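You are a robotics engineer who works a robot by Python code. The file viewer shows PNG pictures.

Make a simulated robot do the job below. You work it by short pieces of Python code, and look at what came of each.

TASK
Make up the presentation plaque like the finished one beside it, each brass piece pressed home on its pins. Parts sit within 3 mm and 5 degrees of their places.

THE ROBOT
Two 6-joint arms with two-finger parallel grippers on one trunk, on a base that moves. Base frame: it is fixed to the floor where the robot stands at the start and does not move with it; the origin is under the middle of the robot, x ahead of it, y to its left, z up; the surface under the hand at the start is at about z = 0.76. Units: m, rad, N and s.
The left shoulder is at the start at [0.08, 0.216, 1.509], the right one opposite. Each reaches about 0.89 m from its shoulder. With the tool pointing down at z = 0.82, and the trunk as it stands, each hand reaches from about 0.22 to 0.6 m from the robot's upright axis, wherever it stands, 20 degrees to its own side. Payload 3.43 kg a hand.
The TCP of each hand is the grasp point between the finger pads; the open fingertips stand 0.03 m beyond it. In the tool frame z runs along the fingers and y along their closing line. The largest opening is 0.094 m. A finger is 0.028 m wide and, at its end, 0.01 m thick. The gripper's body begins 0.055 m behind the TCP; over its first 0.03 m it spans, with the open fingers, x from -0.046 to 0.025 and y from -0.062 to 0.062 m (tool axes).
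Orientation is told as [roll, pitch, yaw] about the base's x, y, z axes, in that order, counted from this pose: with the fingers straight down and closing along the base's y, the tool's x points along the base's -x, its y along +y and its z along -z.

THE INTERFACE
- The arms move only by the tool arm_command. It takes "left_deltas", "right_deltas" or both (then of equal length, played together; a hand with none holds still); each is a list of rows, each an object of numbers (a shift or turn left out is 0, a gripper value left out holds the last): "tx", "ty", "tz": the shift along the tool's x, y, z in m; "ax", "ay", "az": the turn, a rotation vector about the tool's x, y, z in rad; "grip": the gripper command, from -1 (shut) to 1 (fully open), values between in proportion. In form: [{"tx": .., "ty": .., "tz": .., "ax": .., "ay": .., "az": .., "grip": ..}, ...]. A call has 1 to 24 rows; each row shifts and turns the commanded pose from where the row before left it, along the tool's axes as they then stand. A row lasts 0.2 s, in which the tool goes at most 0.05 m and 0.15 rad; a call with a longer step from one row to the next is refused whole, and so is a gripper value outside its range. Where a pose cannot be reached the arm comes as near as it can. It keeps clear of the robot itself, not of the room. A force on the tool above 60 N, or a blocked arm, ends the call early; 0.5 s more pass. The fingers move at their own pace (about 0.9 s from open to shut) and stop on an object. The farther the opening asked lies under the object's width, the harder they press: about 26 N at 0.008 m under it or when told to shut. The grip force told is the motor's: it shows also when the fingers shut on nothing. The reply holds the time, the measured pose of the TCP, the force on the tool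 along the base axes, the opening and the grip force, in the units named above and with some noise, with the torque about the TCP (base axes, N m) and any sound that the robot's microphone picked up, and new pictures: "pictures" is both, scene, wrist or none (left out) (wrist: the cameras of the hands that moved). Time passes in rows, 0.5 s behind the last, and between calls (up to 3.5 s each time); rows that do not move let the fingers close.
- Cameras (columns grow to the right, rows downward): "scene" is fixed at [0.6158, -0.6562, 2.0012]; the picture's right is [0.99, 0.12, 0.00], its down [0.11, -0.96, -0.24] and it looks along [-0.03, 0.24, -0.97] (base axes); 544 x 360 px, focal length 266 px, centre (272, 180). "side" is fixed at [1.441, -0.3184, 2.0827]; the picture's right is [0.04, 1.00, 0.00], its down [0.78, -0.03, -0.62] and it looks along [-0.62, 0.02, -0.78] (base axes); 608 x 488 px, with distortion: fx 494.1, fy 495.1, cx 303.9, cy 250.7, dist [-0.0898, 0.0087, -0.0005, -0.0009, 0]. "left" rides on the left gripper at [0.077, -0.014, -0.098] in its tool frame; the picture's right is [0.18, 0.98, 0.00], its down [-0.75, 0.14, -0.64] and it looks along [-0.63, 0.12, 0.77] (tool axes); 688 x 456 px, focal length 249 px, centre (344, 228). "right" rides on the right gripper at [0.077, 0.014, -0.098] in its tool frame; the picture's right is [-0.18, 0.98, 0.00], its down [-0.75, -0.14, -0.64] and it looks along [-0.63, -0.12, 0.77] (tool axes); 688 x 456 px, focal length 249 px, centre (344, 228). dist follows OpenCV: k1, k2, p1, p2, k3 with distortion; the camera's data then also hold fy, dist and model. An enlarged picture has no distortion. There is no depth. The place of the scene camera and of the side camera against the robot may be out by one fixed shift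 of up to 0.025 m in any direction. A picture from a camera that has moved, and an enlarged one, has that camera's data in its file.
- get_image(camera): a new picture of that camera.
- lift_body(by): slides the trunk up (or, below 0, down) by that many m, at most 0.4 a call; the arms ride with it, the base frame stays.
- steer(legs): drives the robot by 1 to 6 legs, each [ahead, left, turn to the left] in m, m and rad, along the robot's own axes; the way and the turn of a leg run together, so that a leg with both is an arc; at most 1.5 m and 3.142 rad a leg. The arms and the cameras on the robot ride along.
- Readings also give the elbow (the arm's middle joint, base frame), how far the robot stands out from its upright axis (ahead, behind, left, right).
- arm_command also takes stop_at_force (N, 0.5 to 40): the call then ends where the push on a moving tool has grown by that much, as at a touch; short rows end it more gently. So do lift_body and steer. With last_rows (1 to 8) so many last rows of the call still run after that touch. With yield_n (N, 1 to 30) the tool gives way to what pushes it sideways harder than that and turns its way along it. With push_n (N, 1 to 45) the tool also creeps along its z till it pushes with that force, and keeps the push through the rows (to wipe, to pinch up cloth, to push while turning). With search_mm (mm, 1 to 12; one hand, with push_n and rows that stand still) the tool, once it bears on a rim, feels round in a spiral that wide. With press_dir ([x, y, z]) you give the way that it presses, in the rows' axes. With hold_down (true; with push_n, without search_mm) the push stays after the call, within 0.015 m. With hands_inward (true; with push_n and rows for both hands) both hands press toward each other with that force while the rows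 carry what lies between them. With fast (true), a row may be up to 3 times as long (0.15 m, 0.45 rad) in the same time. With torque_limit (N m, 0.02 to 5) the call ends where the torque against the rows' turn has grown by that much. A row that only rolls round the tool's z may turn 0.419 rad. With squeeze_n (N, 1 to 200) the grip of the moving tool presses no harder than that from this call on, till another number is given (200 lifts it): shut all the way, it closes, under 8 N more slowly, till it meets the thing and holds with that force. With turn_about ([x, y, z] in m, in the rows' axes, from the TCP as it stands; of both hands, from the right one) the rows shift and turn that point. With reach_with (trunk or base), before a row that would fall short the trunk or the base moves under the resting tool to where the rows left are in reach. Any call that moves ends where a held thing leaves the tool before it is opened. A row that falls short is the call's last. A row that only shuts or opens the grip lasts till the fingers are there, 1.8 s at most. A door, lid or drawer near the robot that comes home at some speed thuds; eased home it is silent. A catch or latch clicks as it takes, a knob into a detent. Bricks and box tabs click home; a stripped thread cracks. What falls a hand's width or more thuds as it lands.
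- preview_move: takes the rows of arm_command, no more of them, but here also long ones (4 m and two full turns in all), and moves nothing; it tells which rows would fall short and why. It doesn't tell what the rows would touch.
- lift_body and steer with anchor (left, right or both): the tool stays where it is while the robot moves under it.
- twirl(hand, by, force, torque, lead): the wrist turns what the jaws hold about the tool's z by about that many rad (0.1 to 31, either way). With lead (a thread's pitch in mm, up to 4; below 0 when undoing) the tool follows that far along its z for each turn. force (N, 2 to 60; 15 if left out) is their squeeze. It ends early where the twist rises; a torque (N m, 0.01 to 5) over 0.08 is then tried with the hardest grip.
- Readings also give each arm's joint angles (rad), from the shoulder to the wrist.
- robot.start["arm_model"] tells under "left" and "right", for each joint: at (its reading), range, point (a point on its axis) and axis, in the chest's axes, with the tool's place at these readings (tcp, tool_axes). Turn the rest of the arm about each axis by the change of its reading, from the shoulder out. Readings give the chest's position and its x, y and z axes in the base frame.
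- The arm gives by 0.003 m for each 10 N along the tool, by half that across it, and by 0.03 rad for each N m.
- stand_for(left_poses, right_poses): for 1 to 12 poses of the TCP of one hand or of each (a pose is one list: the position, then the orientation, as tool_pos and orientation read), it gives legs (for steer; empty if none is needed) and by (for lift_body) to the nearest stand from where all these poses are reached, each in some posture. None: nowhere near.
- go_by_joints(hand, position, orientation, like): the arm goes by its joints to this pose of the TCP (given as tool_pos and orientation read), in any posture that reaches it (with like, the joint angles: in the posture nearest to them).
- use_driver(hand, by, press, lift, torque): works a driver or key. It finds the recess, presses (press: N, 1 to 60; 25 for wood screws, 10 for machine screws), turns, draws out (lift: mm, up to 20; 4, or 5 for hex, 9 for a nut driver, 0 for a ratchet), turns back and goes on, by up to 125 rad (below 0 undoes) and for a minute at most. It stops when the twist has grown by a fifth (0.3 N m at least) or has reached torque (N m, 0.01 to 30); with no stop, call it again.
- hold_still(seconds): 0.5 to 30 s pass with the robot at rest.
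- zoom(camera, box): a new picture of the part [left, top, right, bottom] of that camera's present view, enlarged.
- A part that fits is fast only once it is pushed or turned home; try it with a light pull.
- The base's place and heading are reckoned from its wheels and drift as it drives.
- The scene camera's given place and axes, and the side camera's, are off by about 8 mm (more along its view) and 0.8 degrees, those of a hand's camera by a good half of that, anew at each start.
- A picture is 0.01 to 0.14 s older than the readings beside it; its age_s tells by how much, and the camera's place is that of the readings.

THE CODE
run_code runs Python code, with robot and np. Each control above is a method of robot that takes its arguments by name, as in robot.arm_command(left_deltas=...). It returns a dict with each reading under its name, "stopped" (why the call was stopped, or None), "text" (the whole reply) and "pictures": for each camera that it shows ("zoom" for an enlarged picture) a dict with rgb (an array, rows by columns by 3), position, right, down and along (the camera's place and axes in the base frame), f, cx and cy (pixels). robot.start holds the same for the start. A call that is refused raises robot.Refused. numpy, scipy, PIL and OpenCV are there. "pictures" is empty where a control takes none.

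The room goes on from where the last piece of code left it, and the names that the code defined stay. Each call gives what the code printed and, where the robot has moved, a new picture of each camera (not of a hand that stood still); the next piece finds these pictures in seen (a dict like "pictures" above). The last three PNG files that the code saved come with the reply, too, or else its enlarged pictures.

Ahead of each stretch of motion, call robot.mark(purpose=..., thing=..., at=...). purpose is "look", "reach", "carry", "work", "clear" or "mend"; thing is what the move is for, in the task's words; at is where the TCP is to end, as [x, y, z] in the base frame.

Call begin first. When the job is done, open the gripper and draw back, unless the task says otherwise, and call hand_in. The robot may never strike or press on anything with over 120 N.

Request:
begin()

```text
The code runs in /workdir/runs/start0.
t: 0.0
left_tool_pos: [0.5159, 0.3661, 1.0691]
left_orientation: [0.0, 0.0, -0.001]
left_ft_force: [-0.4, -0.5, -0.5]
left_moment: [0.0, -0.02, -0.01]
left_gripper_width: 0.0941
left_grasp_force: 0.0
left_joint angles: [0.33, 0.342, 0.0, 1.648, 0.0, -1.99, -0.33]
left_elbow: [0.2295, 0.2654, 1.181]
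right_tool_pos: [0.448, -0.1083, 0.9794]
right_orientation: [0.0, -0.001, -0.001]
right_ft_force: [0.7, 0.3, -0.7]
right_moment: [0.02, 0.01, -0.01]
right_gripper_width: 0.0938
right_grasp_force: 0.0
right_joint angles: [-0.283, 0.077, 0.0, 1.719, 0.0, -1.796, 0.283]
right_elbow: [0.1412, -0.1978, 1.1491]
trunk travel left (down, up): [-0.84, 0.0]
robot x, y, heading: [0.0001, 0.0018, -0.002]
stands out: [0.566, 0.332, 0.427, 0.304]
chest position: [0.001, 0.0004, 1.5097]
chest axes: [[1.0, 0.0, -0.0002], [0.0, 1.0, -0.0001], [0.0002, 0.0001, 1.0]]
at 0 s; pictures: scene, right, left, side
```

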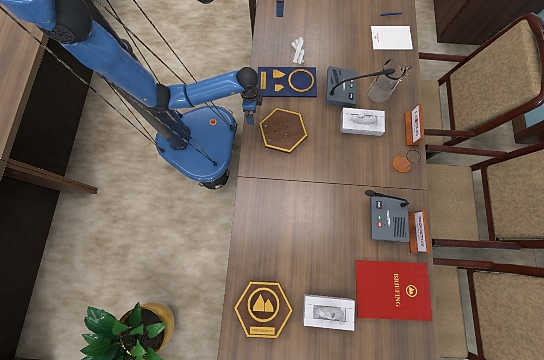

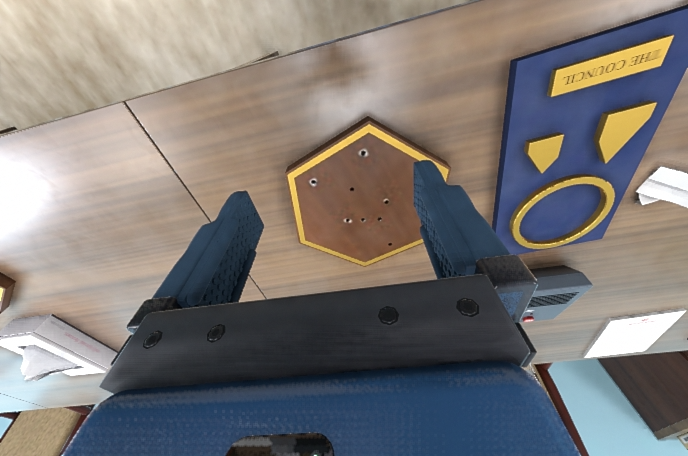

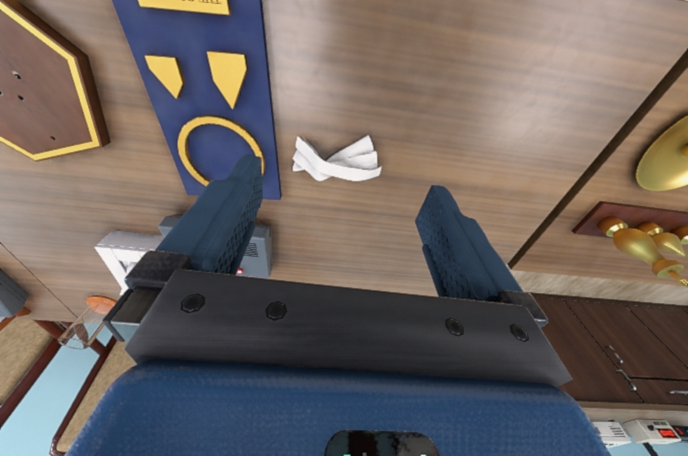

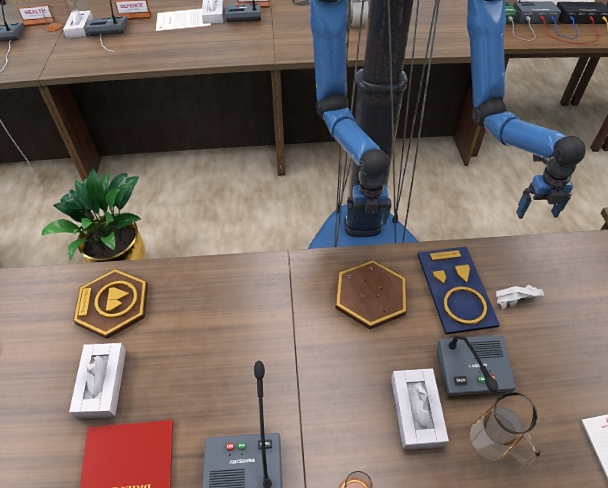

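```python
from PIL import Image
import cv2
print(robot.start.keys())
for k,v in robot.start['pictures'].items():
    print(k,{a:(b if a!='rgb' else b.shape) for a,b in v.items()})
Z={}
def zm(name,cam,box):
    r=robot.zoom(camera=cam,box=box)
    p=r['pictures']['zoom']; Z[name]=p
    Image.fromarray(p['rgb']).save(name+'.png')
    print(name,{a:(b if a!='rgb' else b.shape) for a,b in p.items()})
    return p
zm('sc_fin','scene',[225,270,305,350])
zm('sc_blank','scene',[245,60,335,160])
zm('sd_fin','side',[65,260,155,345])
```

```text
dict_keys(['stopped', 'text', 't', 'left_tool_pos', 'left_orientation', 'left_ft_force', 'left_moment', 'left_gripper_width', 'left_grasp_force', 'left_joint angles', 'left_elbow', 'right_tool_pos', 'right_orientation', 'right_ft_force', 'right_moment', 'right_gripper_width', 'right_grasp_force', 'right_joint angles', 'right_elbow', 'trunk travel left (down, up)', 'robot x, y, heading', 'stands out', 'chest position', 'chest axes', 'pictures', 'arm_model'])
scene {'position': array([ 0.6158, -0.6562,  2.0012]), 'right': array([0.9932, 0.1161, 0.    ]), 'down': array([ 0.1127, -0.965 , -0.2369]), 'along': array([-0.0275,  0.2353, -0.9715]), 'f': 266.2, 'cx': 272.0, 'cy': 180.0, 'age_s': 0.079, 'rgb': (360, 544, 3)}
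right {'position': array([ 0.3711, -0.0938,  1.0759]), 'right': array([1.827e-01, 9.832e-01, 4.000e-04]), 'down': array([ 0.7532, -0.1403,  0.6425]), 'along': array([ 0.6318, -0.1172, -0.7662]), 'f': 248.9, 'cx': 344.0, 'cy': 228.0, 'age_s': 0.086, 'rgb': (456, 688, 3)}
left {'position': array([0.4391, 0.3517, 1.167 ]), 'right': array([-0.1844,  0.9828, -0.001 ]), 'down': array([0.7542, 0.1422, 0.641 ]), 'along': array([ 0.6302,  0.1175, -0.7674]), 'f': 248.9, 'cx': 344.0, 'cy': 228.0, 'age_s': 0.09, 'rgb': (456, 688, 3)}
side {'position': array([ 1.441 , -0.3184,  2.0827]), 'right': array([0.0374, 0.9993, 0.    ]), 'down': array([ 0.7814, -0.0292, -0.6234]), 'along': array([-0.623 ,  0.0233, -0.7819]), 'f': 494.1, 'cx': 303.9, 'cy': 250.7, 'fy': 495.1, 'dist': array([-0.0898,  0.0087, -0.0005, -0.0009,  0.    ]), 'model': 'radial', 'age_s': 0.07, 'rgb': (488, 608, 3)}
sc_fin {'position': array([ 0.6158, -0.6562,  2.0012]), 'right': array([0.9932, 0.1161, 0.    ]), 'down': array([ 0.1127, -0.965 , -0.2369]), 'along': array([-0.0275,  0.2353, -0.9715]), 'f': 1198.1, 'cx': 303.5, 'cy': -405.0, 'age_s': 0.079, 'rgb': (360, 544, 3)}
sc_blank {'position': array([ 0.6158, -0.6562,  2.0012]), 'right': array([0.9932, 0.1161, 0.    ]), 'down': array([ 0.1127, -0.965 , -0.2369]), 'along': array([-0.0275,  0.2353, -0.9715]), 'f': 958.5, 'cx': 207.2, 'cy': 432.0, 'age_s': 0.079, 'rgb': (360, 544, 3)}
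sd_fin {'position': array([ 1.441 , -0.3184,  2.0827]), 'right': array([0.0374, 0.9993, 0.    ]), 'down': array([ 0.7814, -0.0292, -0.6234]), 'along': array([-0.623 ,  0.0233, -0.7819]), 'f': 2759.0, 'cx': 1405.9, 'cy': -52.4, 'age_s': 0.07, 'rgb': (486, 608, 3)}
at 0 s; pictures: sc_fin.png, sc_blank.png, sd_fin.png
```

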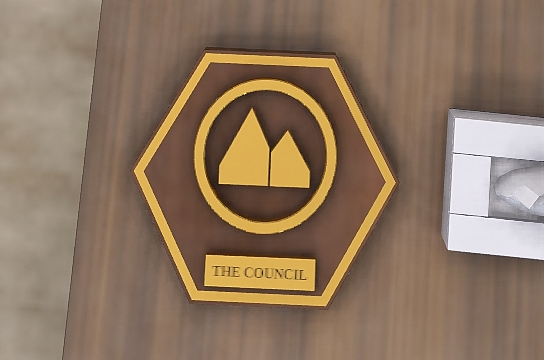

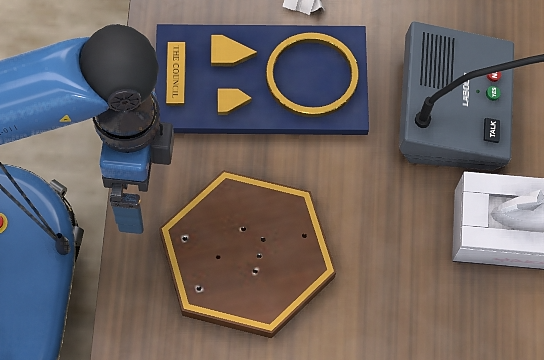

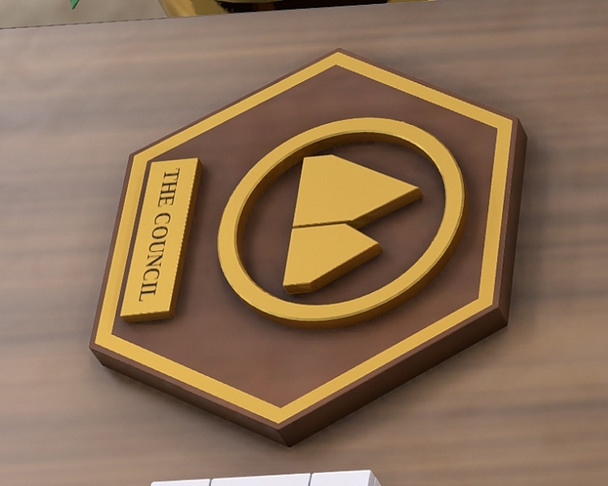

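```python
zm('sd_blank','side',[328,252,418,334])
zm('sd_mat','side',[405,240,515,340])
zm('r_blank','right',[278,108,458,273])
```

```text
sd_blank {'position': array([ 1.441 , -0.3184,  2.0827]), 'right': array([0.0374, 0.9993, 0.    ]), 'down': array([ 0.7814, -0.0292, -0.6234]), 'along': array([-0.623 ,  0.0233, -0.7819]), 'f': 2914.3, 'cx': -106.5, 'cy': -7.9, 'age_s': 0.07, 'rgb': (486, 608, 3)}
sd_mat {'position': array([ 1.441 , -0.3184,  2.0827]), 'right': array([0.0374, 0.9993, 0.    ]), 'down': array([ 0.7814, -0.0292, -0.6234]), 'along': array([-0.623 ,  0.0233, -0.7819]), 'f': 2360.1, 'cx': -453.8, 'cy': 51.4, 'age_s': 0.07, 'rgb': (486, 608, 3)}
r_blank {'position': array([ 0.3711, -0.0938,  1.0759]), 'right': array([1.827e-01, 9.832e-01, 4.000e-04]), 'down': array([ 0.7532, -0.1403,  0.6425]), 'along': array([ 0.6318, -0.1172, -0.7662]), 'f': 687.9, 'cx': 277.7, 'cy': 331.6, 'age_s': 0.086, 'rgb': (456, 688, 3)}
at 0 s; pictures: sd_blank.png, sd_mat.png, r_blank.png
```

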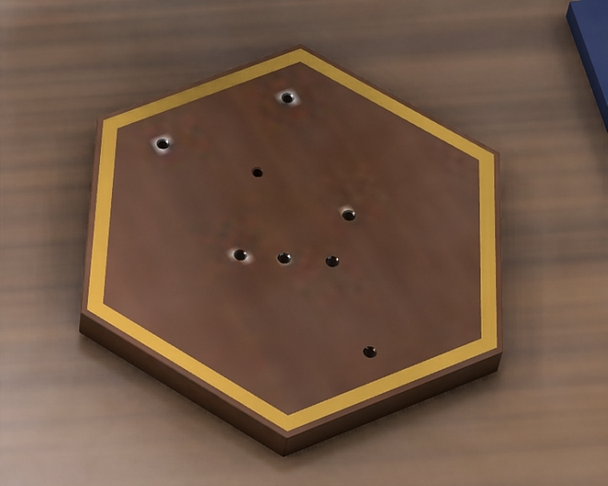

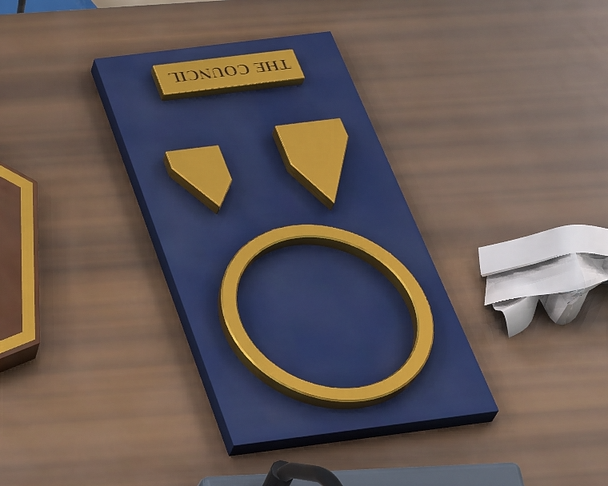

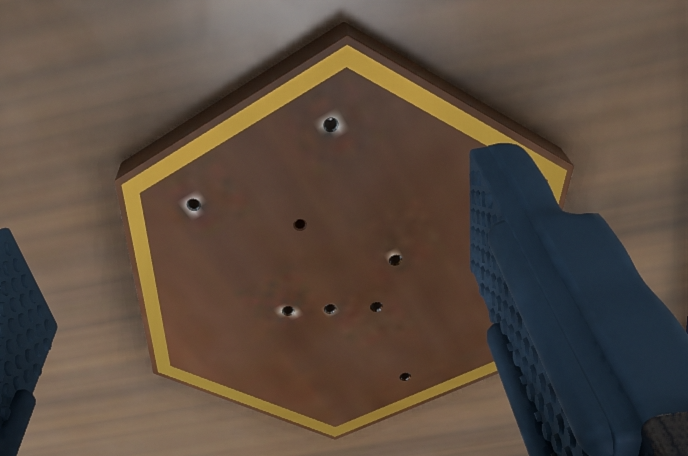

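```python
zm('r_mat','right',[490,15,688,165])
zm('r_ring','right',[490,150,640,265])
zm('l_mat','left',[120,0,300,120])
```

```text
r_mat {'position': array([ 0.3711, -0.0938,  1.0759]), 'right': array([1.827e-01, 9.832e-01, 4.000e-04]), 'down': array([ 0.7532, -0.1403,  0.6425]), 'along': array([ 0.6318, -0.1172, -0.7662]), 'f': 756.7, 'cx': -357.8, 'cy': 647.5, 'age_s': 0.086, 'rgb': (456, 688, 3)}
r_ring {'position': array([ 0.3711, -0.0938,  1.0759]), 'right': array([1.827e-01, 9.832e-01, 4.000e-04]), 'down': array([ 0.7532, -0.1403,  0.6425]), 'along': array([ 0.6318, -0.1172, -0.7662]), 'f': 987.0, 'cx': -532.3, 'cy': 309.3, 'age_s': 0.086, 'rgb': (456, 688, 3)}
l_mat {'position': array([0.4391, 0.3517, 1.167 ]), 'right': array([-0.1844,  0.9828, -0.001 ]), 'down': array([0.7542, 0.1422, 0.641 ]), 'along': array([ 0.6302,  0.1175, -0.7674]), 'f': 945.9, 'cx': 853.2, 'cy': 866.4, 'age_s': 0.09, 'rgb': (456, 688, 3)}
at 0 s; pictures: r_mat.png, r_ring.png, l_mat.png
```

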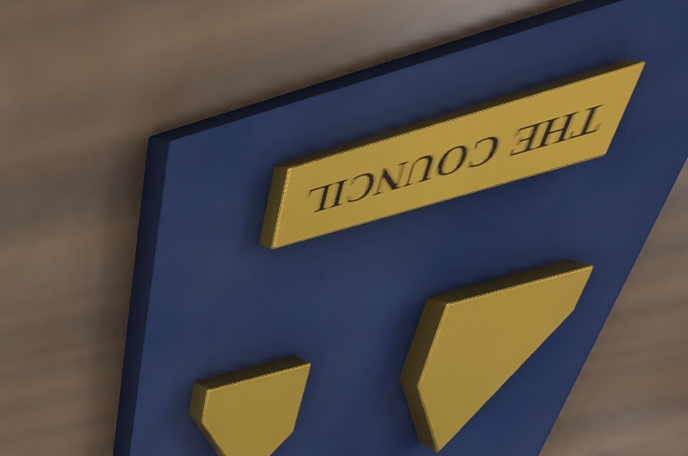

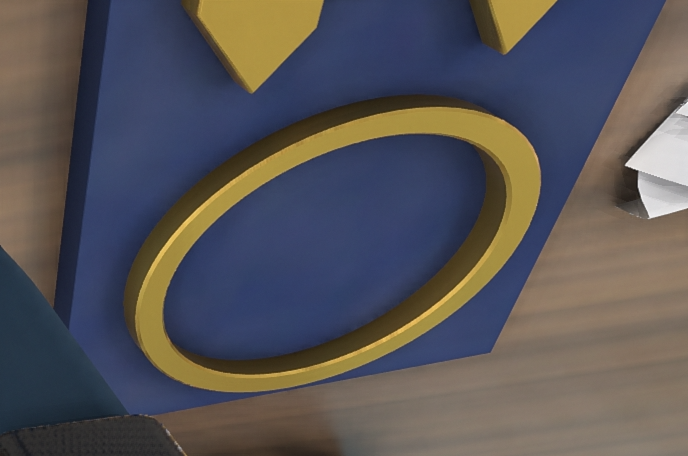

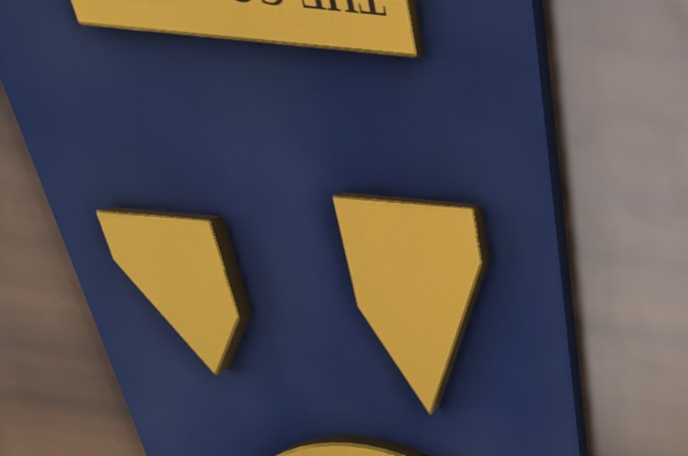

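```python
import io,contextlib
def zq(name,cam,box,save=True):
    r=robot.zoom(camera=cam,box=box)
    p=r['pictures']['zoom']; Z[name]=p
    if save: Image.fromarray(p['rgb']).save(name+'.png')
    return p
def ray(p,u,v):
    d=p['right']*(u-p['cx'])/p['f']+p['down']*(v-p['cy'])/p.get('fy',p['f'])+p['along']
    return d/np.linalg.norm(d)
def onz(p,u,v,z):
    d=ray(p,u,v); return p['position']+d*(z-p['position'][2])/d[2]
def proj(p,X):
    X=np.atleast_2d(X)-p['position']
    zc=X@p['along']
    return np.stack([p['cx']+p['f']*(X@p['right'])/zc,p['cy']+p['f']*(X@p['down'])/zc],1)
def tri(obs):
    A=np.zeros((3,3));b=np.zeros(3)
    for p,u,v in obs:
        d=ray(p,u,v);M=np.eye(3)-np.outer(d,d);A+=M;b+=M@p['position']
    X=np.linalg.solve(A,b)
    return X,[float(np.linalg.norm(np.cross(X-p['position'],ray(p,u,v)))) for p,u,v in obs]
np.set_printoptions(precision=4,suppress=True)
hs_sd=[(163,144),(288,98),(257,172),(369,351),(348,214),(332,261),(240,255),(284,258)]
hs_r=[(194,204),(330,124),(300,224),(405,377),(395,259),(376,307),(288,311),(330,309)]
hs_sc=[(199,289),(185,239),(218,257),(304,236),(243,229),(263,239),(256,270),(259,255)]
for a,b,c in zip(hs_sd,hs_r,hs_sc):
    print(tri([(Z['sd_blank'],*a),(Z['r_blank'],*b)]),tri([(Z['sc_blank'],*c),(Z['r_blank'],*b)]),tri([(Z['sc_blank'],*c),(Z['sd_blank'],*a)]))
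zq('sc_fin6','scene',[218,280,309,340])
zq('sc_blank6','scene',[238,100,329,160])
zq('sc_mat6','scene',[242,52,333,112])
```

```text
(array([ 0.5225, -0.149 ,  0.7961]), [0.011708883322712879, 0.011708883322712941]) (array([ 0.5411, -0.1629,  0.7671]), [0.0072498918355436304, 0.007249891835543709]) (array([ 0.5419, -0.1546,  0.8029]), [0.01716646395765442, 0.017166463957654463])
(array([ 0.4961, -0.0802,  0.7953]), [0.013863749963094946, 0.013863749963094965]) (array([ 0.5134, -0.089 ,  0.7614]), [0.006801597642039449, 0.006801597642039437]) (array([ 0.5142, -0.084 ,  0.8023]), [0.017582406008522032, 0.01758240600852197])
(array([ 0.5432, -0.1017,  0.7937]), [0.013044212479174429, 0.013044212479174398]) (array([ 0.5629, -0.1119,  0.7646]), [0.006448377381475194, 0.0064483773814752714]) (array([ 0.5621, -0.106 ,  0.8029]), [0.016876187397446354, 0.016876187397446687])
(array([ 0.6572, -0.0577,  0.7899]), [0.0142163690428989, 0.014216369042898979]) (array([ 0.6807, -0.0662,  0.7662]), [0.004419879970173572, 0.004419879970173643]) (array([ 0.6749, -0.0618,  0.803 ]), [0.016874453773863835, 0.01687445377386374])
(array([ 0.5728, -0.0574,  0.7916]), [0.014205551221392542, 0.01420555122139248]) (array([ 0.5942, -0.0647,  0.7627]), [0.005459642952337428, 0.005459642952337437]) (array([ 0.5913, -0.0613,  0.8033]), [0.016944321649269303, 0.016944321649269272])
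(array([ 0.6017, -0.0696,  0.7913]), [0.01409548995025664, 0.014095489950256642]) (array([ 0.6235, -0.0781,  0.7655]), [0.005599934165739158, 0.005599934165739159]) (array([ 0.62  , -0.0732,  0.8034]), [0.016547598136463667, 0.016547598136463525])
(array([ 0.5949, -0.1165,  0.7924]), [0.01306109155609663, 0.013061091556096534]) (array([ 0.6172, -0.1272,  0.7675]), [0.007149682779754531, 0.007149682779754423]) (array([ 0.6153, -0.1207,  0.8054]), [0.016120655774155307, 0.016120655774155244])
(array([ 0.5982, -0.0941,  0.7918]), [0.013586287777788917, 0.01358628777778887]) (array([ 0.6197, -0.1038,  0.767 ]), [0.006338394343314465, 0.0063383943433144236]) (array([ 0.6171, -0.0977,  0.8038]), [0.01618554759320784, 0.016185547593207856])
at 0 s; pictures: sc_fin6.png, sc_blank6.png, sc_mat6.png
```

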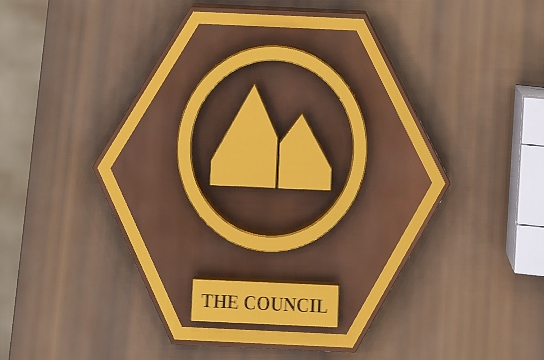

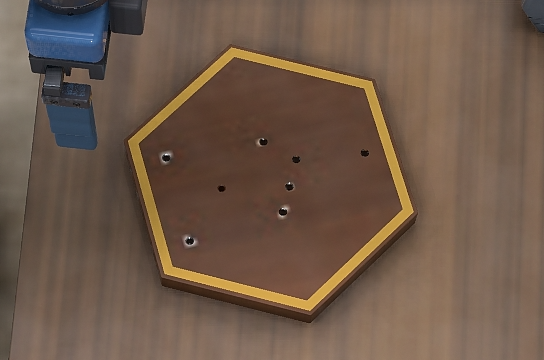

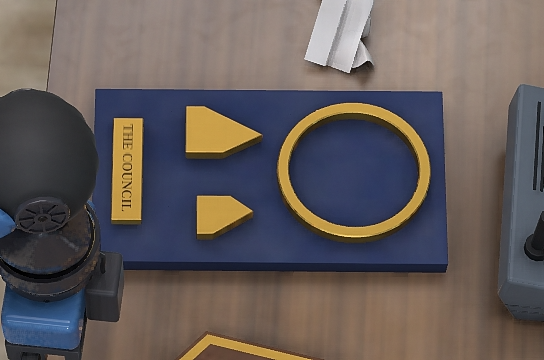

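```python
def topdown(p,c,z,half=(0.13,0.13),res=0.0003,yaw=0.0):
    # image: up = direction yaw (in base), right = yaw-90
    nu=int(2*half[0]/res);nv=int(2*half[1]/res)
    a=(np.arange(nu)-(nu-1)/2)*res;b=-(np.arange(nv)-(nv-1)/2)*res
    A,B=np.meshgrid(a,b)
    up=np.array([np.cos(yaw),np.sin(yaw)]);rt=np.array([np.sin(yaw),-np.cos(yaw)])
    P=np.stack([c[0]+A*rt[0]+B*up[0],c[1]+A*rt[1]+B*up[1],np.full_like(A,z)],-1).reshape(-1,3)
    uv=proj(p,P).reshape(nv,nu,2).astype(np.float32)
    return cv2.remap(p['rgb'],uv[...,0],uv[...,1],cv2.INTER_CUBIC)
zq('sc_fin5','scene',[215,275,314,343],False)
c=onz(Z['sc_fin5'],272,180,0.78);print(c)
Image.fromarray(topdown(Z['sc_fin5'],c,0.78,yaw=np.pi/2)).save('a.png')
c=onz(Z['sc_blank6'],272,180,0.78);print(c)
Image.fromarray(topdown(Z['sc_blank6'],c,0.78,yaw=0.33)).save('b.png')
c=onz(Z['sc_mat6'],272,180,0.78);print(c)
Image.fromarray(topdown(Z['sc_mat6'],c,0.78,half=(0.1,0.17),yaw=0.0,res=0.0004)).save('c.png')
```

```text
[ 0.6148 -0.921   0.78  ]
[ 0.6082 -0.1009  0.78  ]
[0.6004 0.1686 0.78  ]
at 0 s; pictures: a.png, b.png, c.png
```

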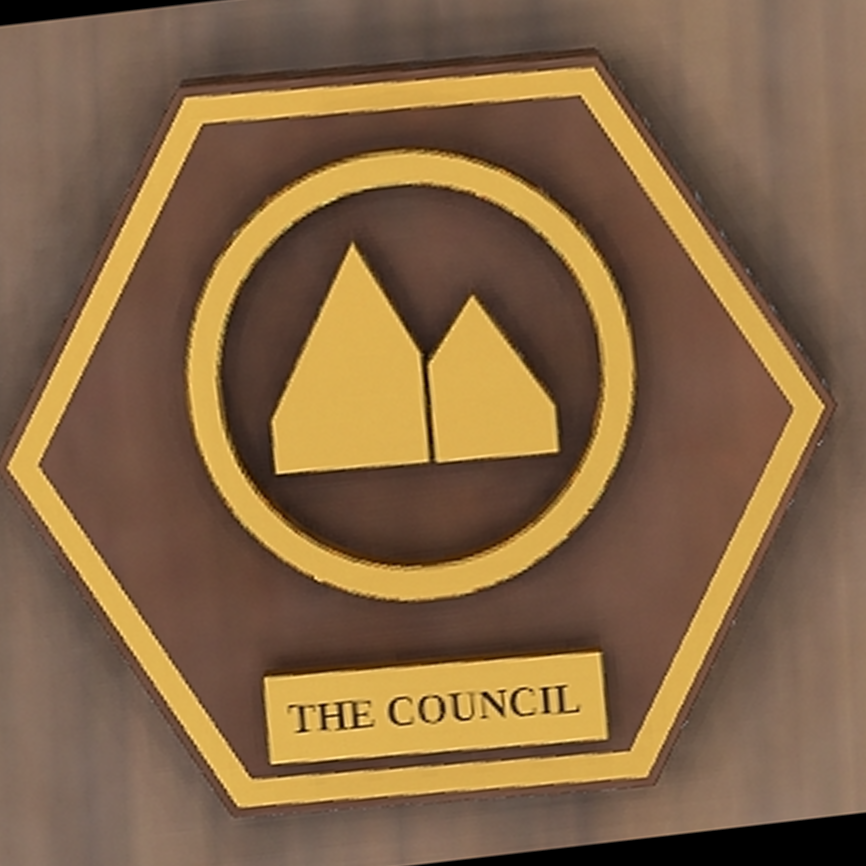

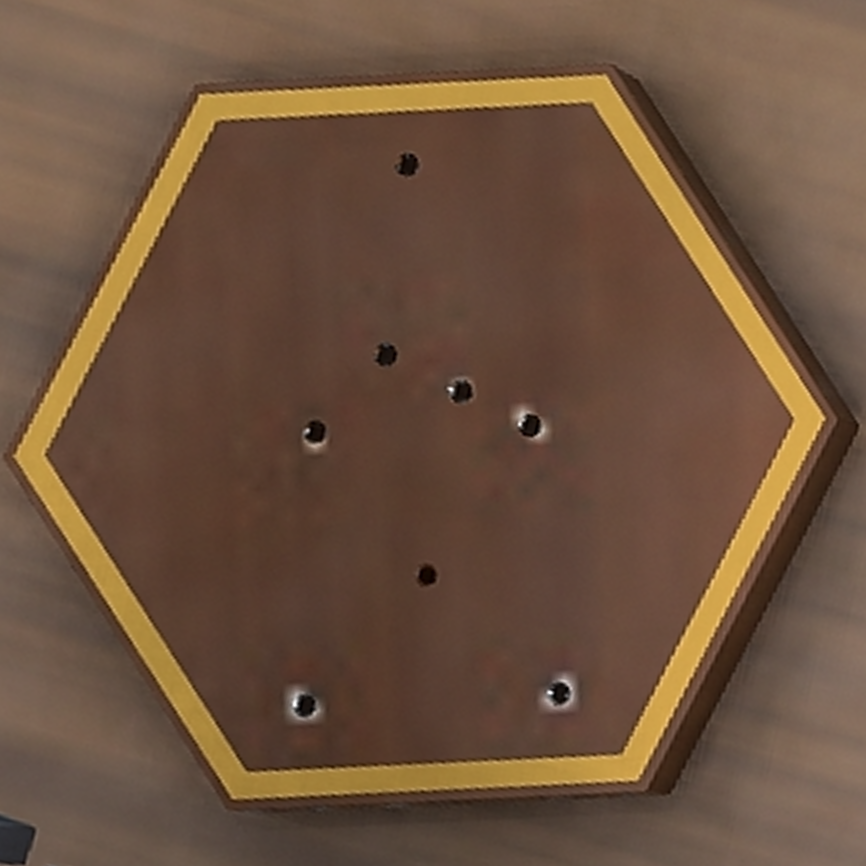

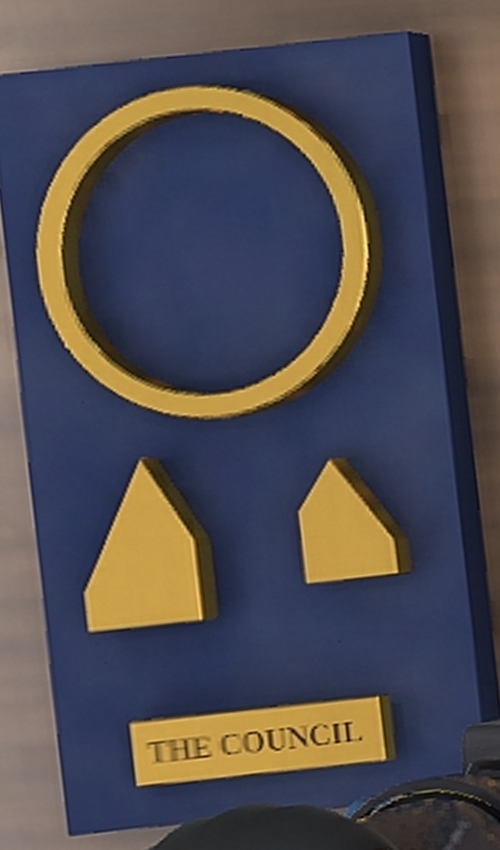

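```python
from scipy.optimize import least_squares
from scipy.spatial.transform import Rotation as Rot
from scipy.ndimage import map_coordinates, gaussian_filter1d
zq('l_ring','left',[160,100,300,205],False)
zq('l_blank','left',[0,0,160,170],False)
zq('sd_mat1','side',[410,240,500,295],False)
zq('sd_mat2','side',[420,272,510,340],False)
CAM={'sd':'side','sc':'scene','r':'right','l':'left'}
P0=dict(
 side=np.zeros(6),scene=np.zeros(6),right=np.zeros(6),left=np.zeros(6),shift=np.zeros(3),
 blank=np.array([0.58,-0.09,0.375]),fin=np.array([0.6,-0.92,1.65]),zp=np.array([0.78]),zm=np.array([0.78]),t=np.array([0.008]),
 hexR=np.array([0.122,0.113]),
 holes=np.array([[-.038,-.08],[.038,-.08],[0,-.042],[0,.081],[-.031,0.001],[-.009,.023],[.013,.012],[.033,0.0]]).ravel(),
 big=np.array([-.043,-.008,.003,.009,-.018,.060,.025]), # u0,v0,u1,vLS,uA,vA,vRS
 small=np.array([.005,-.008,.042,.022,.018,.042,.006]),
 name=np.array([-.082,.1,.027]), ring=np.array([.018,.0665,.0565]),
 m_big=np.array([0.53,0.18,0.1]),m_small=np.array([0.53,0.15,0.1]),m_name=np.array([0.56,0.17,0.1]),m_ring=np.array([0.64,0.18,0.1]))
def pl(pose,z,uv):
    uv=np.atleast_2d(uv);c,s=np.cos(pose[2]),np.sin(pose[2])
    return np.stack([pose[0]+uv[:,0]*s+uv[:,1]*c,pose[1]-uv[:,0]*c+uv[:,1]*s,np.full(len(uv),float(z))],1)
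def shape(P,k):
    if k in('big','small'):
        u0,v0,u1,vl,ua,va,vr=P[k]; return np.array([[u0,v0],[u0,vl],[ua,va],[u1,vr],[u1,v0]])
    if k=='name':
        v,w,h=P[k]; return np.array([[-w/2,v-h/2],[-w/2,v+h/2],[w/2,v+h/2],[w/2,v-h/2]])
    if k in('hexo','hexi'):
        a=np.radians(np.arange(6)*60);return P['hexR'][int(k=='hexi')]*np.stack([np.cos(a),np.sin(a)],1)
    if k=='holes': return P['holes'].reshape(-1,2)
    if k in('ringo','ringi'):
        a=np.radians(np.arange(72)*5);return P['ring'][1+int(k=='ringi')]*np.stack([np.cos(a),np.sin(a)],1)+[0,P['ring'][0]]
def pts(P,where,k):
    s=shape(P,k)
    if where in('blank','fin'):
        return pl(P[where],P['zp'][0]+(0 if k in('hexo','hexi','holes') else P['t'][0]),s)
    if where=='mat': return pl(P['m_'+(k if not k.startswith('ring') else 'ring')],P['zm'][0],s)
def camfix(P,name):
    p=Z[name];c=CAM[name.split('_')[0]];d=P[c]
    R=np.stack([p['right'],p['down'],p['along']],1)
    U,_,Vt=np.linalg.svd(R);R=U@Vt
    pos=p['position']+R@d[:3]+(P['shift'] if c in('side','scene') else 0)
    R=R@Rot.from_rotvec(d[3:]).as_matrix()
    return dict(position=pos,right=R[:,0],down=R[:,1],along=R[:,2],f=p['f'],cx=p['cx']-.5,cy=p['cy']-.5,rgb=p['rgb'])
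N=None
PO=[('sd_blank','blank','hexo',[(87,310),(287,431),(497,349),(494,153),(300,49),(103,121)]),
('r_blank','blank','hexo',[(159,372),(337,436),N,(568,169),(348,44),(121,185)]),
('sc_blank6','blank','hexo',[(310,310),(414,211),(371,82),(232,48),(128,143),(164,275)]),
('sc_fin6','fin','hexo',[(446,182),(364,19),(191,12),(98,168),(174,339),(353,348)]),
('sd_fin','fin','hexo',[(279,423),(499,305),(513,120),(339,52),(134,156),(96,345)]),
('sd_blank','blank','holes',[(288,98),(163,144),(257,172),(369,351),(348,214),(332,261),(284,258),(240,255)]),
('r_blank','blank','holes',[(330,124),(194,204),(300,224),(405,377),(395,259),(376,307),(330,309),(288,311)]),
('sc_blank6','blank','holes',[(166,157),(189,241),(221,188),(364,153),(263,142),(296,159),(289,186),(283,212)]),
('sc_mat6','mat','name',[(114,118),(142,118),(141,220),(112,220)]),
('sc_mat6','mat','big',[(186,106),(204,106),(262,134),(224,152),(186,152)]),
('sc_mat6','mat','small',[(197,196),(230,196),(253,212),(214,234),(197,234)]),
('sd_mat','mat','name',[(293,49),(304,77),(162,95),(152,66)]),
('sd_mat','mat','big',[(341,118),(348,135),(333,203),(290,164),(275,126)]),
('sd_mat','mat','small',[(218,146),(231,177),(219,208),(171,168),(165,152)]),
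('r_mat','mat','name',[(645,62),(606,154),(272,248),(288,168)]),
('r_mat','mat','big',[(593,266),(574,309),(438,452),(418,386),(444,303)]),
('r_mat','mat','small',[(310,363),(294,431),N,(202,425),(206,390)]),
('l_mat','mat','name',[N,(416,56),(79,21),N]),
('l_mat','mat','big',[(476,208),(481,264),(430,413),(357,304),(333,196)]),
('l_mat','mat','small',[(211,220),(238,318),(216,374),(114,260),(97,211)]),
('sc_fin6','fin','big',[(210,185),(211,160),(254,85),(277,138),(276,187)]),
('sc_fin6','fin','small',[(278,188),(280,143),(302,114),(331,169),(331,190)]),
('sc_fin6','fin','name',[(191,320),(193,279),(338,286),(337,327)]),
('sd_fin','fin','big',[(304,156),(331,154),(420,187),(349,221),(293,226)]),
('sd_fin','fin','small',[(292,229),(345,224),(379,244),(309,283),(283,285)]),
('sd_fin','fin','name',[(151,161),(198,158),(172,312),(121,316)])]
def pack(P,keys): return np.concatenate([P[k] for k in keys])
def unpack(x,P,keys):
    Q=dict(P);i=0
    for k in keys: n=len(P[k]);Q[k]=x[i:i+n];i+=n
    return Q
def priors(P):
    r=[]
    for c,sp,sa in(('side',.006,.009),('scene',.006,.009),('right',.003,.005),('left',.003,.005)):
        r+=[P[c][:3]/(np.array([1,1,1.6 if c in('side','scene') else 1])*sp),P[c][3:]/sa]
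    r.append(P['shift']/.012)
    return np.concatenate(r)
def res_pts(P,PO,sig=1.0):
    r=[];cams={}
    for name,w,k,o in PO:
        if name not in cams: cams[name]=camfix(P,name)
        uv=proj(cams[name],pts(P,w,k))
        for a,b in zip(uv,o):
            if b is not None: r.append((a-np.array(b))/sig)
    return np.concatenate(r)
keys=[k for k in P0 if k not in('ring','m_ring')]
f=lambda x:(lambda Q:np.concatenate([res_pts(Q,PO),priors(Q),(Q['hexR'][0]-Q['hexR'][1]-.009)*np.ones(1)*1000]))(unpack(x,P0,keys))
s=least_squares(f,pack(P0,keys),x_scale=0.01)
P=unpack(s.x,P0,keys)
print(np.sqrt(np.mean(res_pts(P,PO)**2)))
for k in P: print(k,P[k])
```

```text
0.8235339686965889
side [-0.0029  0.0025  0.0005 -0.0035 -0.0073  0.0017]
scene [-0.002  -0.0005  0.0002  0.0098 -0.0136  0.0021]
right [ 0.0006 -0.0004 -0.0021  0.0146  0.0028 -0.0005]
left [-0.0005  0.0006  0.0017  0.0048  0.0045  0.0023]
shift [-0.0014 -0.0107 -0.0066]
blank [ 0.5843 -0.0974  0.3774]
fin [ 0.5894 -0.922   1.6519]
zp [0.7754]
zm [0.7789]
t [0.0094]
hexR [0.1228 0.1138]
holes [-0.0386 -0.0791  0.0383 -0.0792  0.     -0.0419  0.0004  0.0813 -0.0313
  0.0024 -0.0089  0.0251  0.0133  0.013   0.0338  0.0019]
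big [-0.0428 -0.0063  0.0037  0.0093 -0.0144  0.0603  0.0253]
small [ 0.0053 -0.0065  0.0423  0.0223  0.0206  0.0422  0.0076]
name [-0.0786  0.1006  0.0255]
ring [0.018  0.0665 0.0565]
m_big [0.507  0.1921 0.1082]
m_small [0.5216 0.1519 0.1143]
m_name [0.5301 0.175  0.1058]
m_ring [0.64 0.18 0.1 ]
at 0 s; pictures: 016_zoom.png, 017_zoom.png, 018_zoom.png
```

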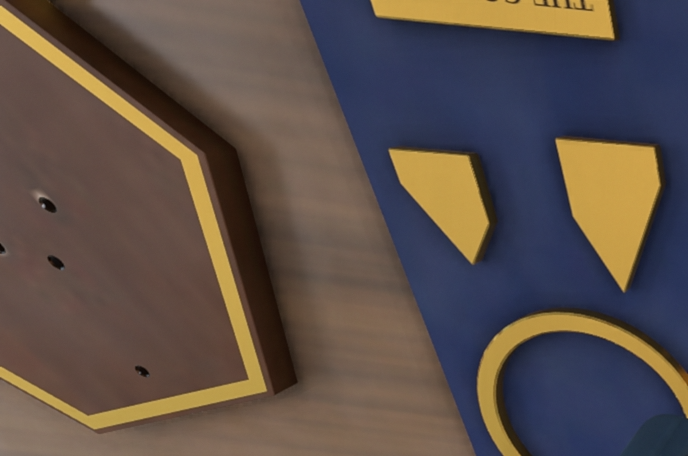

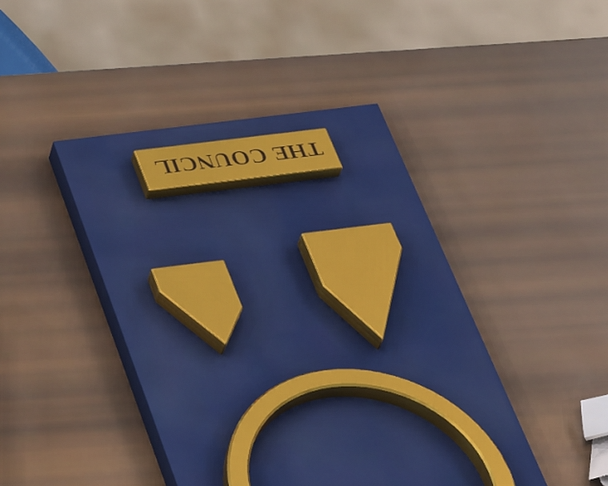

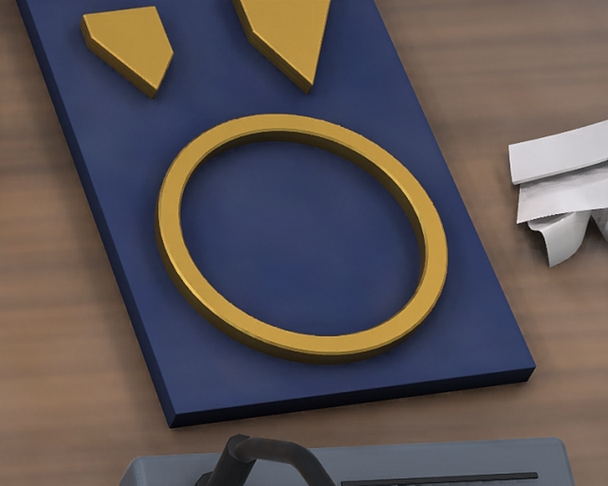

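```python
zq('r_f1','right',[180,175,295,251])
zq('r_f2','right',[385,145,500,221])
import pprint
pprint.pprint(robot.start['arm_model']['right'])
poses=[[0.51,0.21,0.80,0,0,0.108],[0.585,-0.08,0.80,0,0,0.377],[0.54,0.13,0.80,0,0,1.68],[0.61,-0.11,0.80,0,0,1.948],[0.585,0.185,0.8,0,0,1.68],[0.45,0.167,0.8,0,0,1.68],[0.51,-0.126,0.8,0,0,1.948],[0.66,-0.067,0.8,0,0,1.948]]
r=robot.stand_for(right_poses=poses);print(r['text'])
```

```text
{'at': [-0.28239, 0.07767, 0.0, 1.71845, 0.0, -1.79612, 0.28239],
 'axis': [[0.0002, 0.0001, -1.0],
          [0.2787, -0.9604, 0.0],
          [0.0, 0.0, 0.0],
          [0.2787, -0.9604, 0.0],
          [0.9361, 0.2716, 0.2235],
          [0.2786, -0.9604, 0.0001],
          [0.0002, 0.0, -1.0]],
 'point': [[0.0796, -0.2157, 0.1021],
           [0.0797, -0.2157, 0.0002],
           [0.0878, -0.2134, -0.1082],
           [0.1422, -0.1976, -0.3582],
           [0.2453, -0.1677, -0.3716],
           [0.4474, -0.109, -0.3233],
           [0.4474, -0.109, -0.3933]],
 'range': [[-1.8675, 1.8675],
           [-1.15192, 2.16421],
           [0.0, 0.0],
           [0.03491, 2.56563],
           [-2.86234, 2.86234],
           [-2.00713, 2.00713],
           [-3.00197, 3.00197]],
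 'slides': [False, False, False, False, False, False, False],
 'tcp': [0.4474, -0.109, -0.5283],
 'tool_axes': [[-1.0, 0.0, -0.0002], [0.0, 1.0, 0.0], [0.0002, 0.0, -1.0]]}
legs: [[0.15, 0.15, 0.0]]
by: -0.2
at 0 s; pictures: scene, side, r_f1.png, r_f2.png
```

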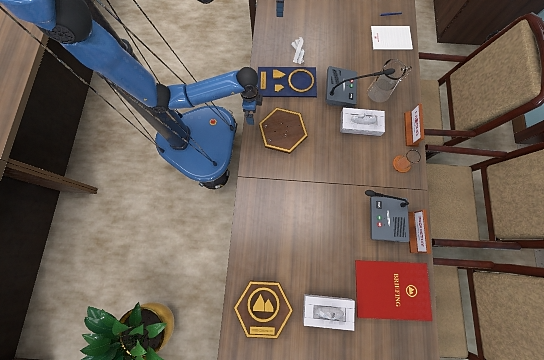

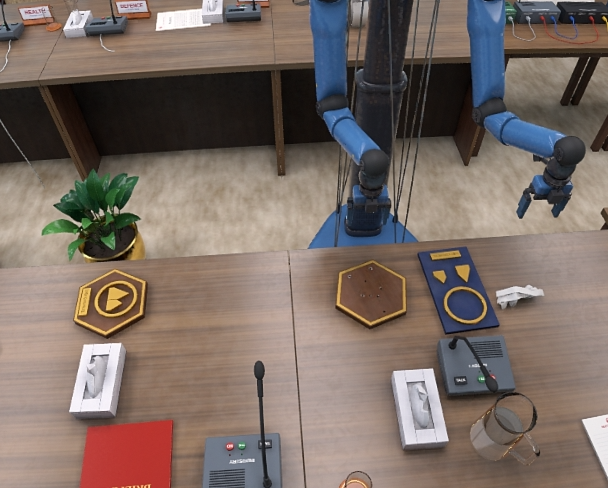

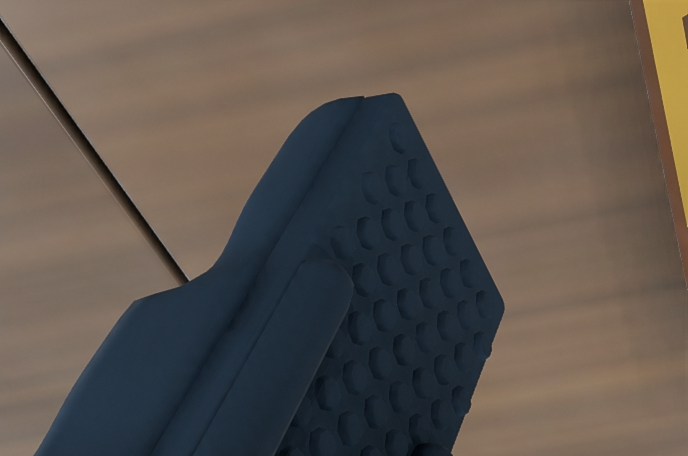

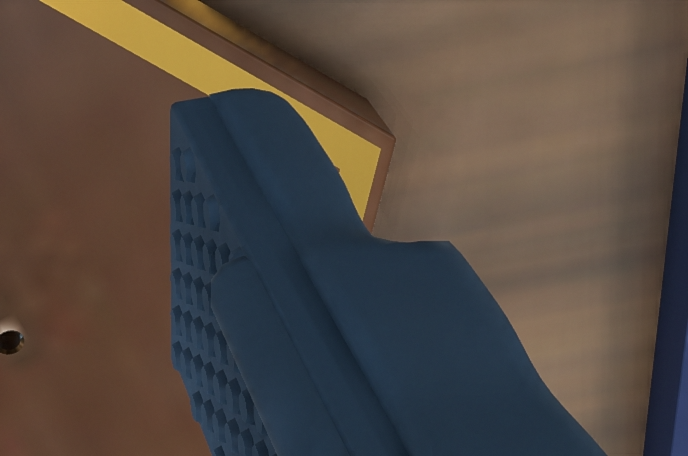

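```python
def Rtool(o):
    return Rot.from_euler('xyz',o).as_matrix()@np.diag([-1.,1,-1])
p=Z['r_f1'];Rc=np.stack([p['right'],p['down'],p['along']],1)
R0=Rtool([0,0,0]);print('cam axes in tool',(R0.T@Rc).T, R0.T@(p['position']-np.array(robot.start['right_tool_pos'])))
am=robot.start['arm_model']['right'];print(np.array(am['tcp'])+robot.start['chest position'])
# nominal cam in tool
al=np.array([-0.6318,-0.1172,0.7662]);rt=np.array([-0.1827,0.9832,0]);
FO=[('r_f1',(400,94),(1,-1)),('r_f1',(505,310),(-1,-1)),('r_f2',(171,104),(1,1)),('r_f2',(172,362),(-1,1))]
tcp0=p['position']-R0@np.array([0.077,0.014,-0.098])
for n,uv,(sx,sy) in FO:
    X=tcp0+R0@np.array([sx*0.014,sy*0.047,0.03])
    q=dict(Z[n]);q['cx']-=.5;q['cy']-=.5
    d=ray(q,*uv);dt=R0.T@d;o=np.array([0.077,0.014,-0.098])
    print(n,uv,proj(q,X),proj(camfix(P,n),X),'on pad plane',o+dt*(sy*0.047-o[1])/dt[1],'on z',o+dt*(0.03-o[2])/dt[2])
for i in range(4):
    r=robot.get_image(camera='right');print(r['pictures']['right']['position'],r['pictures']['right']['along'],r.get('right_tool_pos'),r.get('right_orientation'))
print(r['text'])
```

```text
cam axes in tool [[-0.1827  0.9832 -0.0004]
 [-0.7532 -0.1403 -0.6425]
 [-0.6318 -0.1172  0.7662]] [ 0.0769  0.0145 -0.0965]
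[ 0.4484 -0.1086  0.9814]
r_f1 (400, 94) [[482.4109  47.8565]] [[480.2585  77.4748]] on pad plane [ 0.02   -0.047   0.0117] on z [ 0.0106 -0.0571  0.03  ]
r_f1 (505, 310) [[583.3921 270.1536]] [[578.8243 295.8187]] on pad plane [-0.0037 -0.047   0.011 ] on z [-0.0178 -0.0576  0.03  ]
r_f2 (171, 104) [[242.0955  58.6581]] [[221.9452  93.6501]] on pad plane [-0.005   0.047   0.0603] on z [0.0107 0.0407 0.03  ]
r_f2 (172, 362) [[235.4184 316.7716]] [[218.0249 345.3773]] on pad plane [-0.0414  0.047   0.0607] on z [-0.0185  0.0406  0.03  ]
[ 0.3711 -0.0938  1.0759] [ 0.6318 -0.1172 -0.7662] None None
[ 0.3711 -0.0938  1.0759] [ 0.6318 -0.1172 -0.7662] None None
[ 0.3711 -0.0938  1.0759] [ 0.6318 -0.1172 -0.7662] None None
[ 0.3711 -0.0938  1.0759] [ 0.6318 -0.1172 -0.7662] None None
taken
at 0 s; pictures: none, as the robot has not moved
```

```python
zq('l_f1','left',[190,140,305,216])
zq('l_f2','left',[390,172,505,248])
```

```text
at 0 s; pictures: l_f1.png, l_f2.png
```

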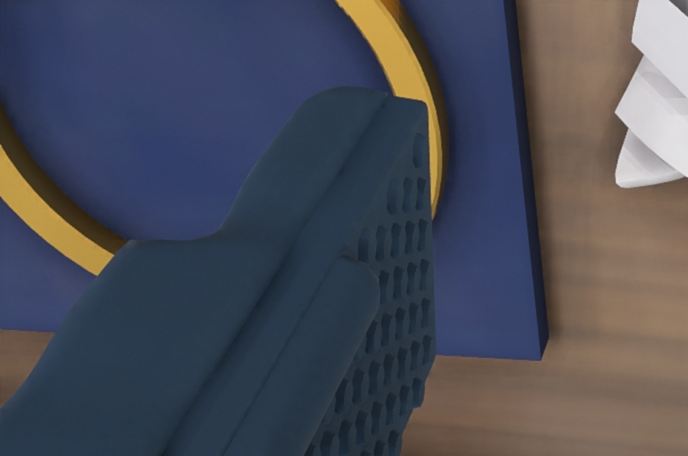

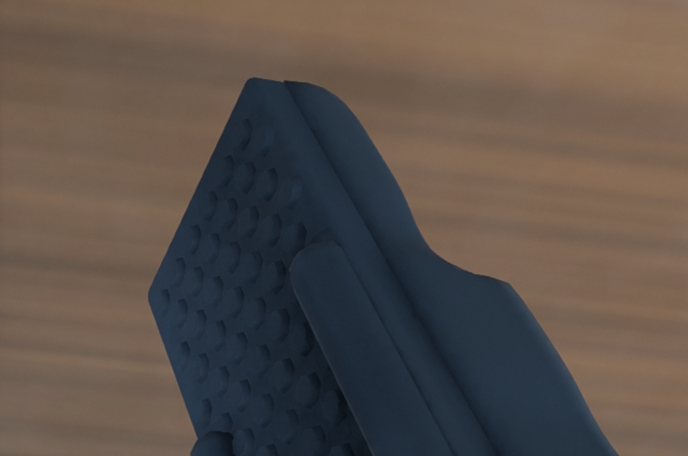

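```python
def orth(R):
    U,_,Vt=np.linalg.svd(R);return U@Vt
def mount(s):
    al=np.array([-0.6318,-0.1172*s,0.7662]);rt=np.array([-0.1829*s,0.9831,0]);dn=np.cross(al,rt)
    return orth(np.stack([rt,dn,al],1)),np.array([0.077,0.014*s,-0.098])
MO={'right':mount(1),'left':mount(-1)}
EP={}   # picture -> state id ; AFTER: pictures taken after the drive
AFTER=set()
def camfix(P,name):
    p=Z[name];c=CAM[name.split('_')[0]];d=P[c]
    R=orth(np.stack([p['right'],p['down'],p['along']],1));pos=p['position'].copy()
    e=EP.get(name)
    if e is not None and e in P:
        pos=pos+P[e][:3];R=Rot.from_rotvec(P[e][3:]).as_matrix()@R
    if name in AFTER and 'drift' in P:
        Rz=Rot.from_rotvec([0,0,P['drift'][2]]).as_matrix();c0=np.array([.55,0.05,0])
        pos=Rz@(pos-c0)+c0+[P['drift'][0],P['drift'][1],0];R=Rz@R
    pos=pos+R@d[:3]+(P['shift'] if c in('side','scene') else 0)
    R=R@Rot.from_rotvec(d[3:6]).as_matrix()
    return dict(position=pos,right=R[:,0],down=R[:,1],along=R[:,2],f=p['f']*(1+d[6]),cx=p['cx']-.5,cy=p['cy']-.5,rgb=p['rgb'])
def camtool(P,name):
    p=Z[name];c=CAM[name.split('_')[0]];d=P[c];R,o=MO[c]
    pos=o+R@d[:3];R=R@Rot.from_rotvec(d[3:6]).as_matrix()
    return dict(position=pos,right=R[:,0],down=R[:,1],along=R[:,2],f=p['f']*(1+d[6]),cx=p['cx']-.5,cy=p['cy']-.5,rgb=p['rgb'])
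FO=[('r_f1',(400,93),(1,-1),.094),('r_f1',(505.5,311),(-1,-1),.094),('r_f2',(170.5,103),(1,1),.094),('r_f2',(172,363),(-1,1),.094),
    ('l_f1',(427,101),(1,-1),.094),('l_f1',(436,358),(-1,-1),.094),('l_f2',(249,77),(1,1),.094),('l_f2',(147,296),(-1,1),.094)]
def res_f(P):
    r=[];hw,xc,zt,g=P['fing']
    for n,uv,(sx,sy),w in FO:
        r.append((proj(camtool(P,n),[xc+sx*hw,sy*(w/2+g),zt])[0]-uv)/2.0)
    r.append((P['fing']-[.014,0,.03,0])/[.0007,.0004,.0008,.0005])
    return np.concatenate(r)
def priors(P):
    r=[]
    for c,sp,sa in(('side',.006,.009),('scene',.006,.009),('right',.004,.006),('left',.004,.006)):
        r+=[P[c][:3]/(np.array([1,1,1.6])*sp),P[c][3:6]/sa,P[c][6:]/0.01]
    r.append(P['shift']/.012)
    for k in P:
        if k.startswith('e_'): r.append(P[k]/[.0004,.0004,.0006,.001,.001,.001])
    if 'drift' in P: r.append(P['drift']/[.01,.01,.02])
    return np.concatenate(r)
for c in('side','scene','right','left'): P[c]=np.append(P[c][:6],0)
P['fing']=np.array([.014,0,.03,0]);P['e_r0']=np.zeros(6);P['e_l0']=np.zeros(6)
for n in Z:
    if n.startswith('r_'):EP[n]='e_r0'
    if n.startswith('l_'):EP[n]='e_l0'
def fit(P,keys,fun):
    s=least_squares(lambda x:fun(unpack(x,P,keys)),pack(P,keys),x_scale=0.01,method='lm')
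    try: sd=np.sqrt(np.diag(np.linalg.inv(s.jac.T@s.jac)))
    except Exception: sd=np.zeros(len(s.x))
    return unpack(s.x,P,keys),unpack(sd,P,keys)
keys=[k for k in P if k not in('ring','m_ring')]
P,S=fit(P,keys,lambda Q:np.concatenate([res_pts(Q,PO),priors(Q),res_f(Q),(Q['hexR'][0]-Q['hexR'][1]-.009)*np.ones(1)*1000]))
print(np.sqrt(np.mean(res_pts(P,PO)**2)),res_f(P))
for k in keys: print(k,P[k],S[k] if len(P[k])<8 else '')
# ring first guess
q=camfix(P,'sc_mat6');c=np.mean([onz(q,u,v,P['zm'][0]) for u,v in[(277,168),(431,168),(355,103),(355,238)]],0);print(c)
P['ring']=np.array([.0197,.0665,.0565]);P['m_ring']=np.array([c[0]-.0197*np.cos(.108),c[1]-.0197*np.sin(.108),.108])
def overlay(P,name,items,fn,sc=2):
    q=camfix(P,name);im=cv2.resize(q['rgb'],None,fx=sc,fy=sc,interpolation=cv2.INTER_CUBIC)
    for w,k in items:
        uv=(proj(q,pts(P,w,k))+.5)*sc-.5
        if k=='holes':
            for a in uv: cv2.circle(im,tuple((a*16).astype(int)),32,(0,255,0),-1,cv2.LINE_AA,4)
        else: cv2.polylines(im,[(uv*16).astype(np.int32)],True,(0,255,0),1,cv2.LINE_AA,4)
    Image.fromarray(im).save(fn)
MAT=[('mat',k) for k in('name','big','small','ringo','ringi')];FIN=[('fin',k) for k in('name','big','small','ringo','ringi','hexo','hexi')];BL=[('blank',k) for k in('hexo','hexi','holes')]
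overlay(P,'r_ring',MAT,'a.png');overlay(P,'sd_fin',FIN+[('fin','holes')],'b.png')
```

```text
0.8087912010265595 [-0.5826  0.22    0.5438  0.3693 -0.0279  1.371   0.2699 -2.2424  0.7595
 -0.754  -0.5485  0.5057  0.0892 -0.6666 -0.5271  1.1673 -0.4353 -0.0144
 -0.2578  0.2522]
side [-0.0024  0.0024  0.0022 -0.003  -0.0076  0.0015  0.0067] [0.0045 0.0049 0.0079 0.0025 0.0019 0.0017 0.0051]
scene [-0.0015 -0.0016  0.0044  0.0104 -0.0127  0.0016  0.0038] [0.0051 0.0044 0.0077 0.0023 0.004  0.0021 0.0068]
right [ 0.0069 -0.0026  0.0015  0.0131  0.0025 -0.0011  0.0071] [0.0004 0.0007 0.0018 0.0029 0.0023 0.0016 0.0053]
left [-0.0024 -0.0013  0.0021  0.0019  0.0069  0.0069  0.0148] [0.0006 0.0008 0.0018 0.0037 0.0033 0.0017 0.0069]
shift [-0.0017 -0.0028 -0.0139] [0.006  0.0048 0.0069]
blank [ 0.5853 -0.0918  0.3778] [0.0016 0.0007 0.0022]
fin [ 0.5906 -0.9073  1.6516] [0.0025 0.003  0.0026]
zp [0.7735] [0.0021]
zm [0.7769] [0.0022]
t [0.0092] [0.0005]
hexR [0.1215 0.1125] [0.0004 0.0011]
holes [-0.0381 -0.0782  0.0379 -0.0783  0.     -0.0414  0.0004  0.0804 -0.0309
  0.0023 -0.0088  0.0248  0.0131  0.0128  0.0334  0.0019] 
big [-0.0424 -0.0063  0.0036  0.0091 -0.0143  0.0597  0.0251] [0.0003 0.0003 0.0003 0.0004 0.0004 0.0004 0.0004]
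small [ 0.0052 -0.0065  0.0418  0.022   0.0202  0.0418  0.0075] [0.0003 0.0003 0.0003 0.0004 0.0004 0.0004 0.0004]
name [-0.0778  0.0995  0.0252] [0.0004 0.0003 0.0002]
m_big [0.5089 0.1943 0.1077] [0.0015 0.0007 0.0046]
m_small [0.5232 0.1547 0.114 ] [0.0015 0.0007 0.0058]
m_name [0.5314 0.1775 0.1051] [0.0015 0.0006 0.0026]
fing [ 0.0137 -0.      0.0298  0.0001] [0.0002 0.0004 0.0008 0.0005]
e_r0 [ 0.     -0.      0.0002  0.0002  0.0001 -0.0003] [0.0004 0.0004 0.0006 0.001  0.001  0.001 ]
e_l0 [-0.      0.     -0.0002  0.0002  0.0003  0.0003] [0.0004 0.0004 0.0006 0.001  0.001  0.001 ]
[0.6488 0.1898 0.7769]
at 0 s; pictures: a.png, b.png
```

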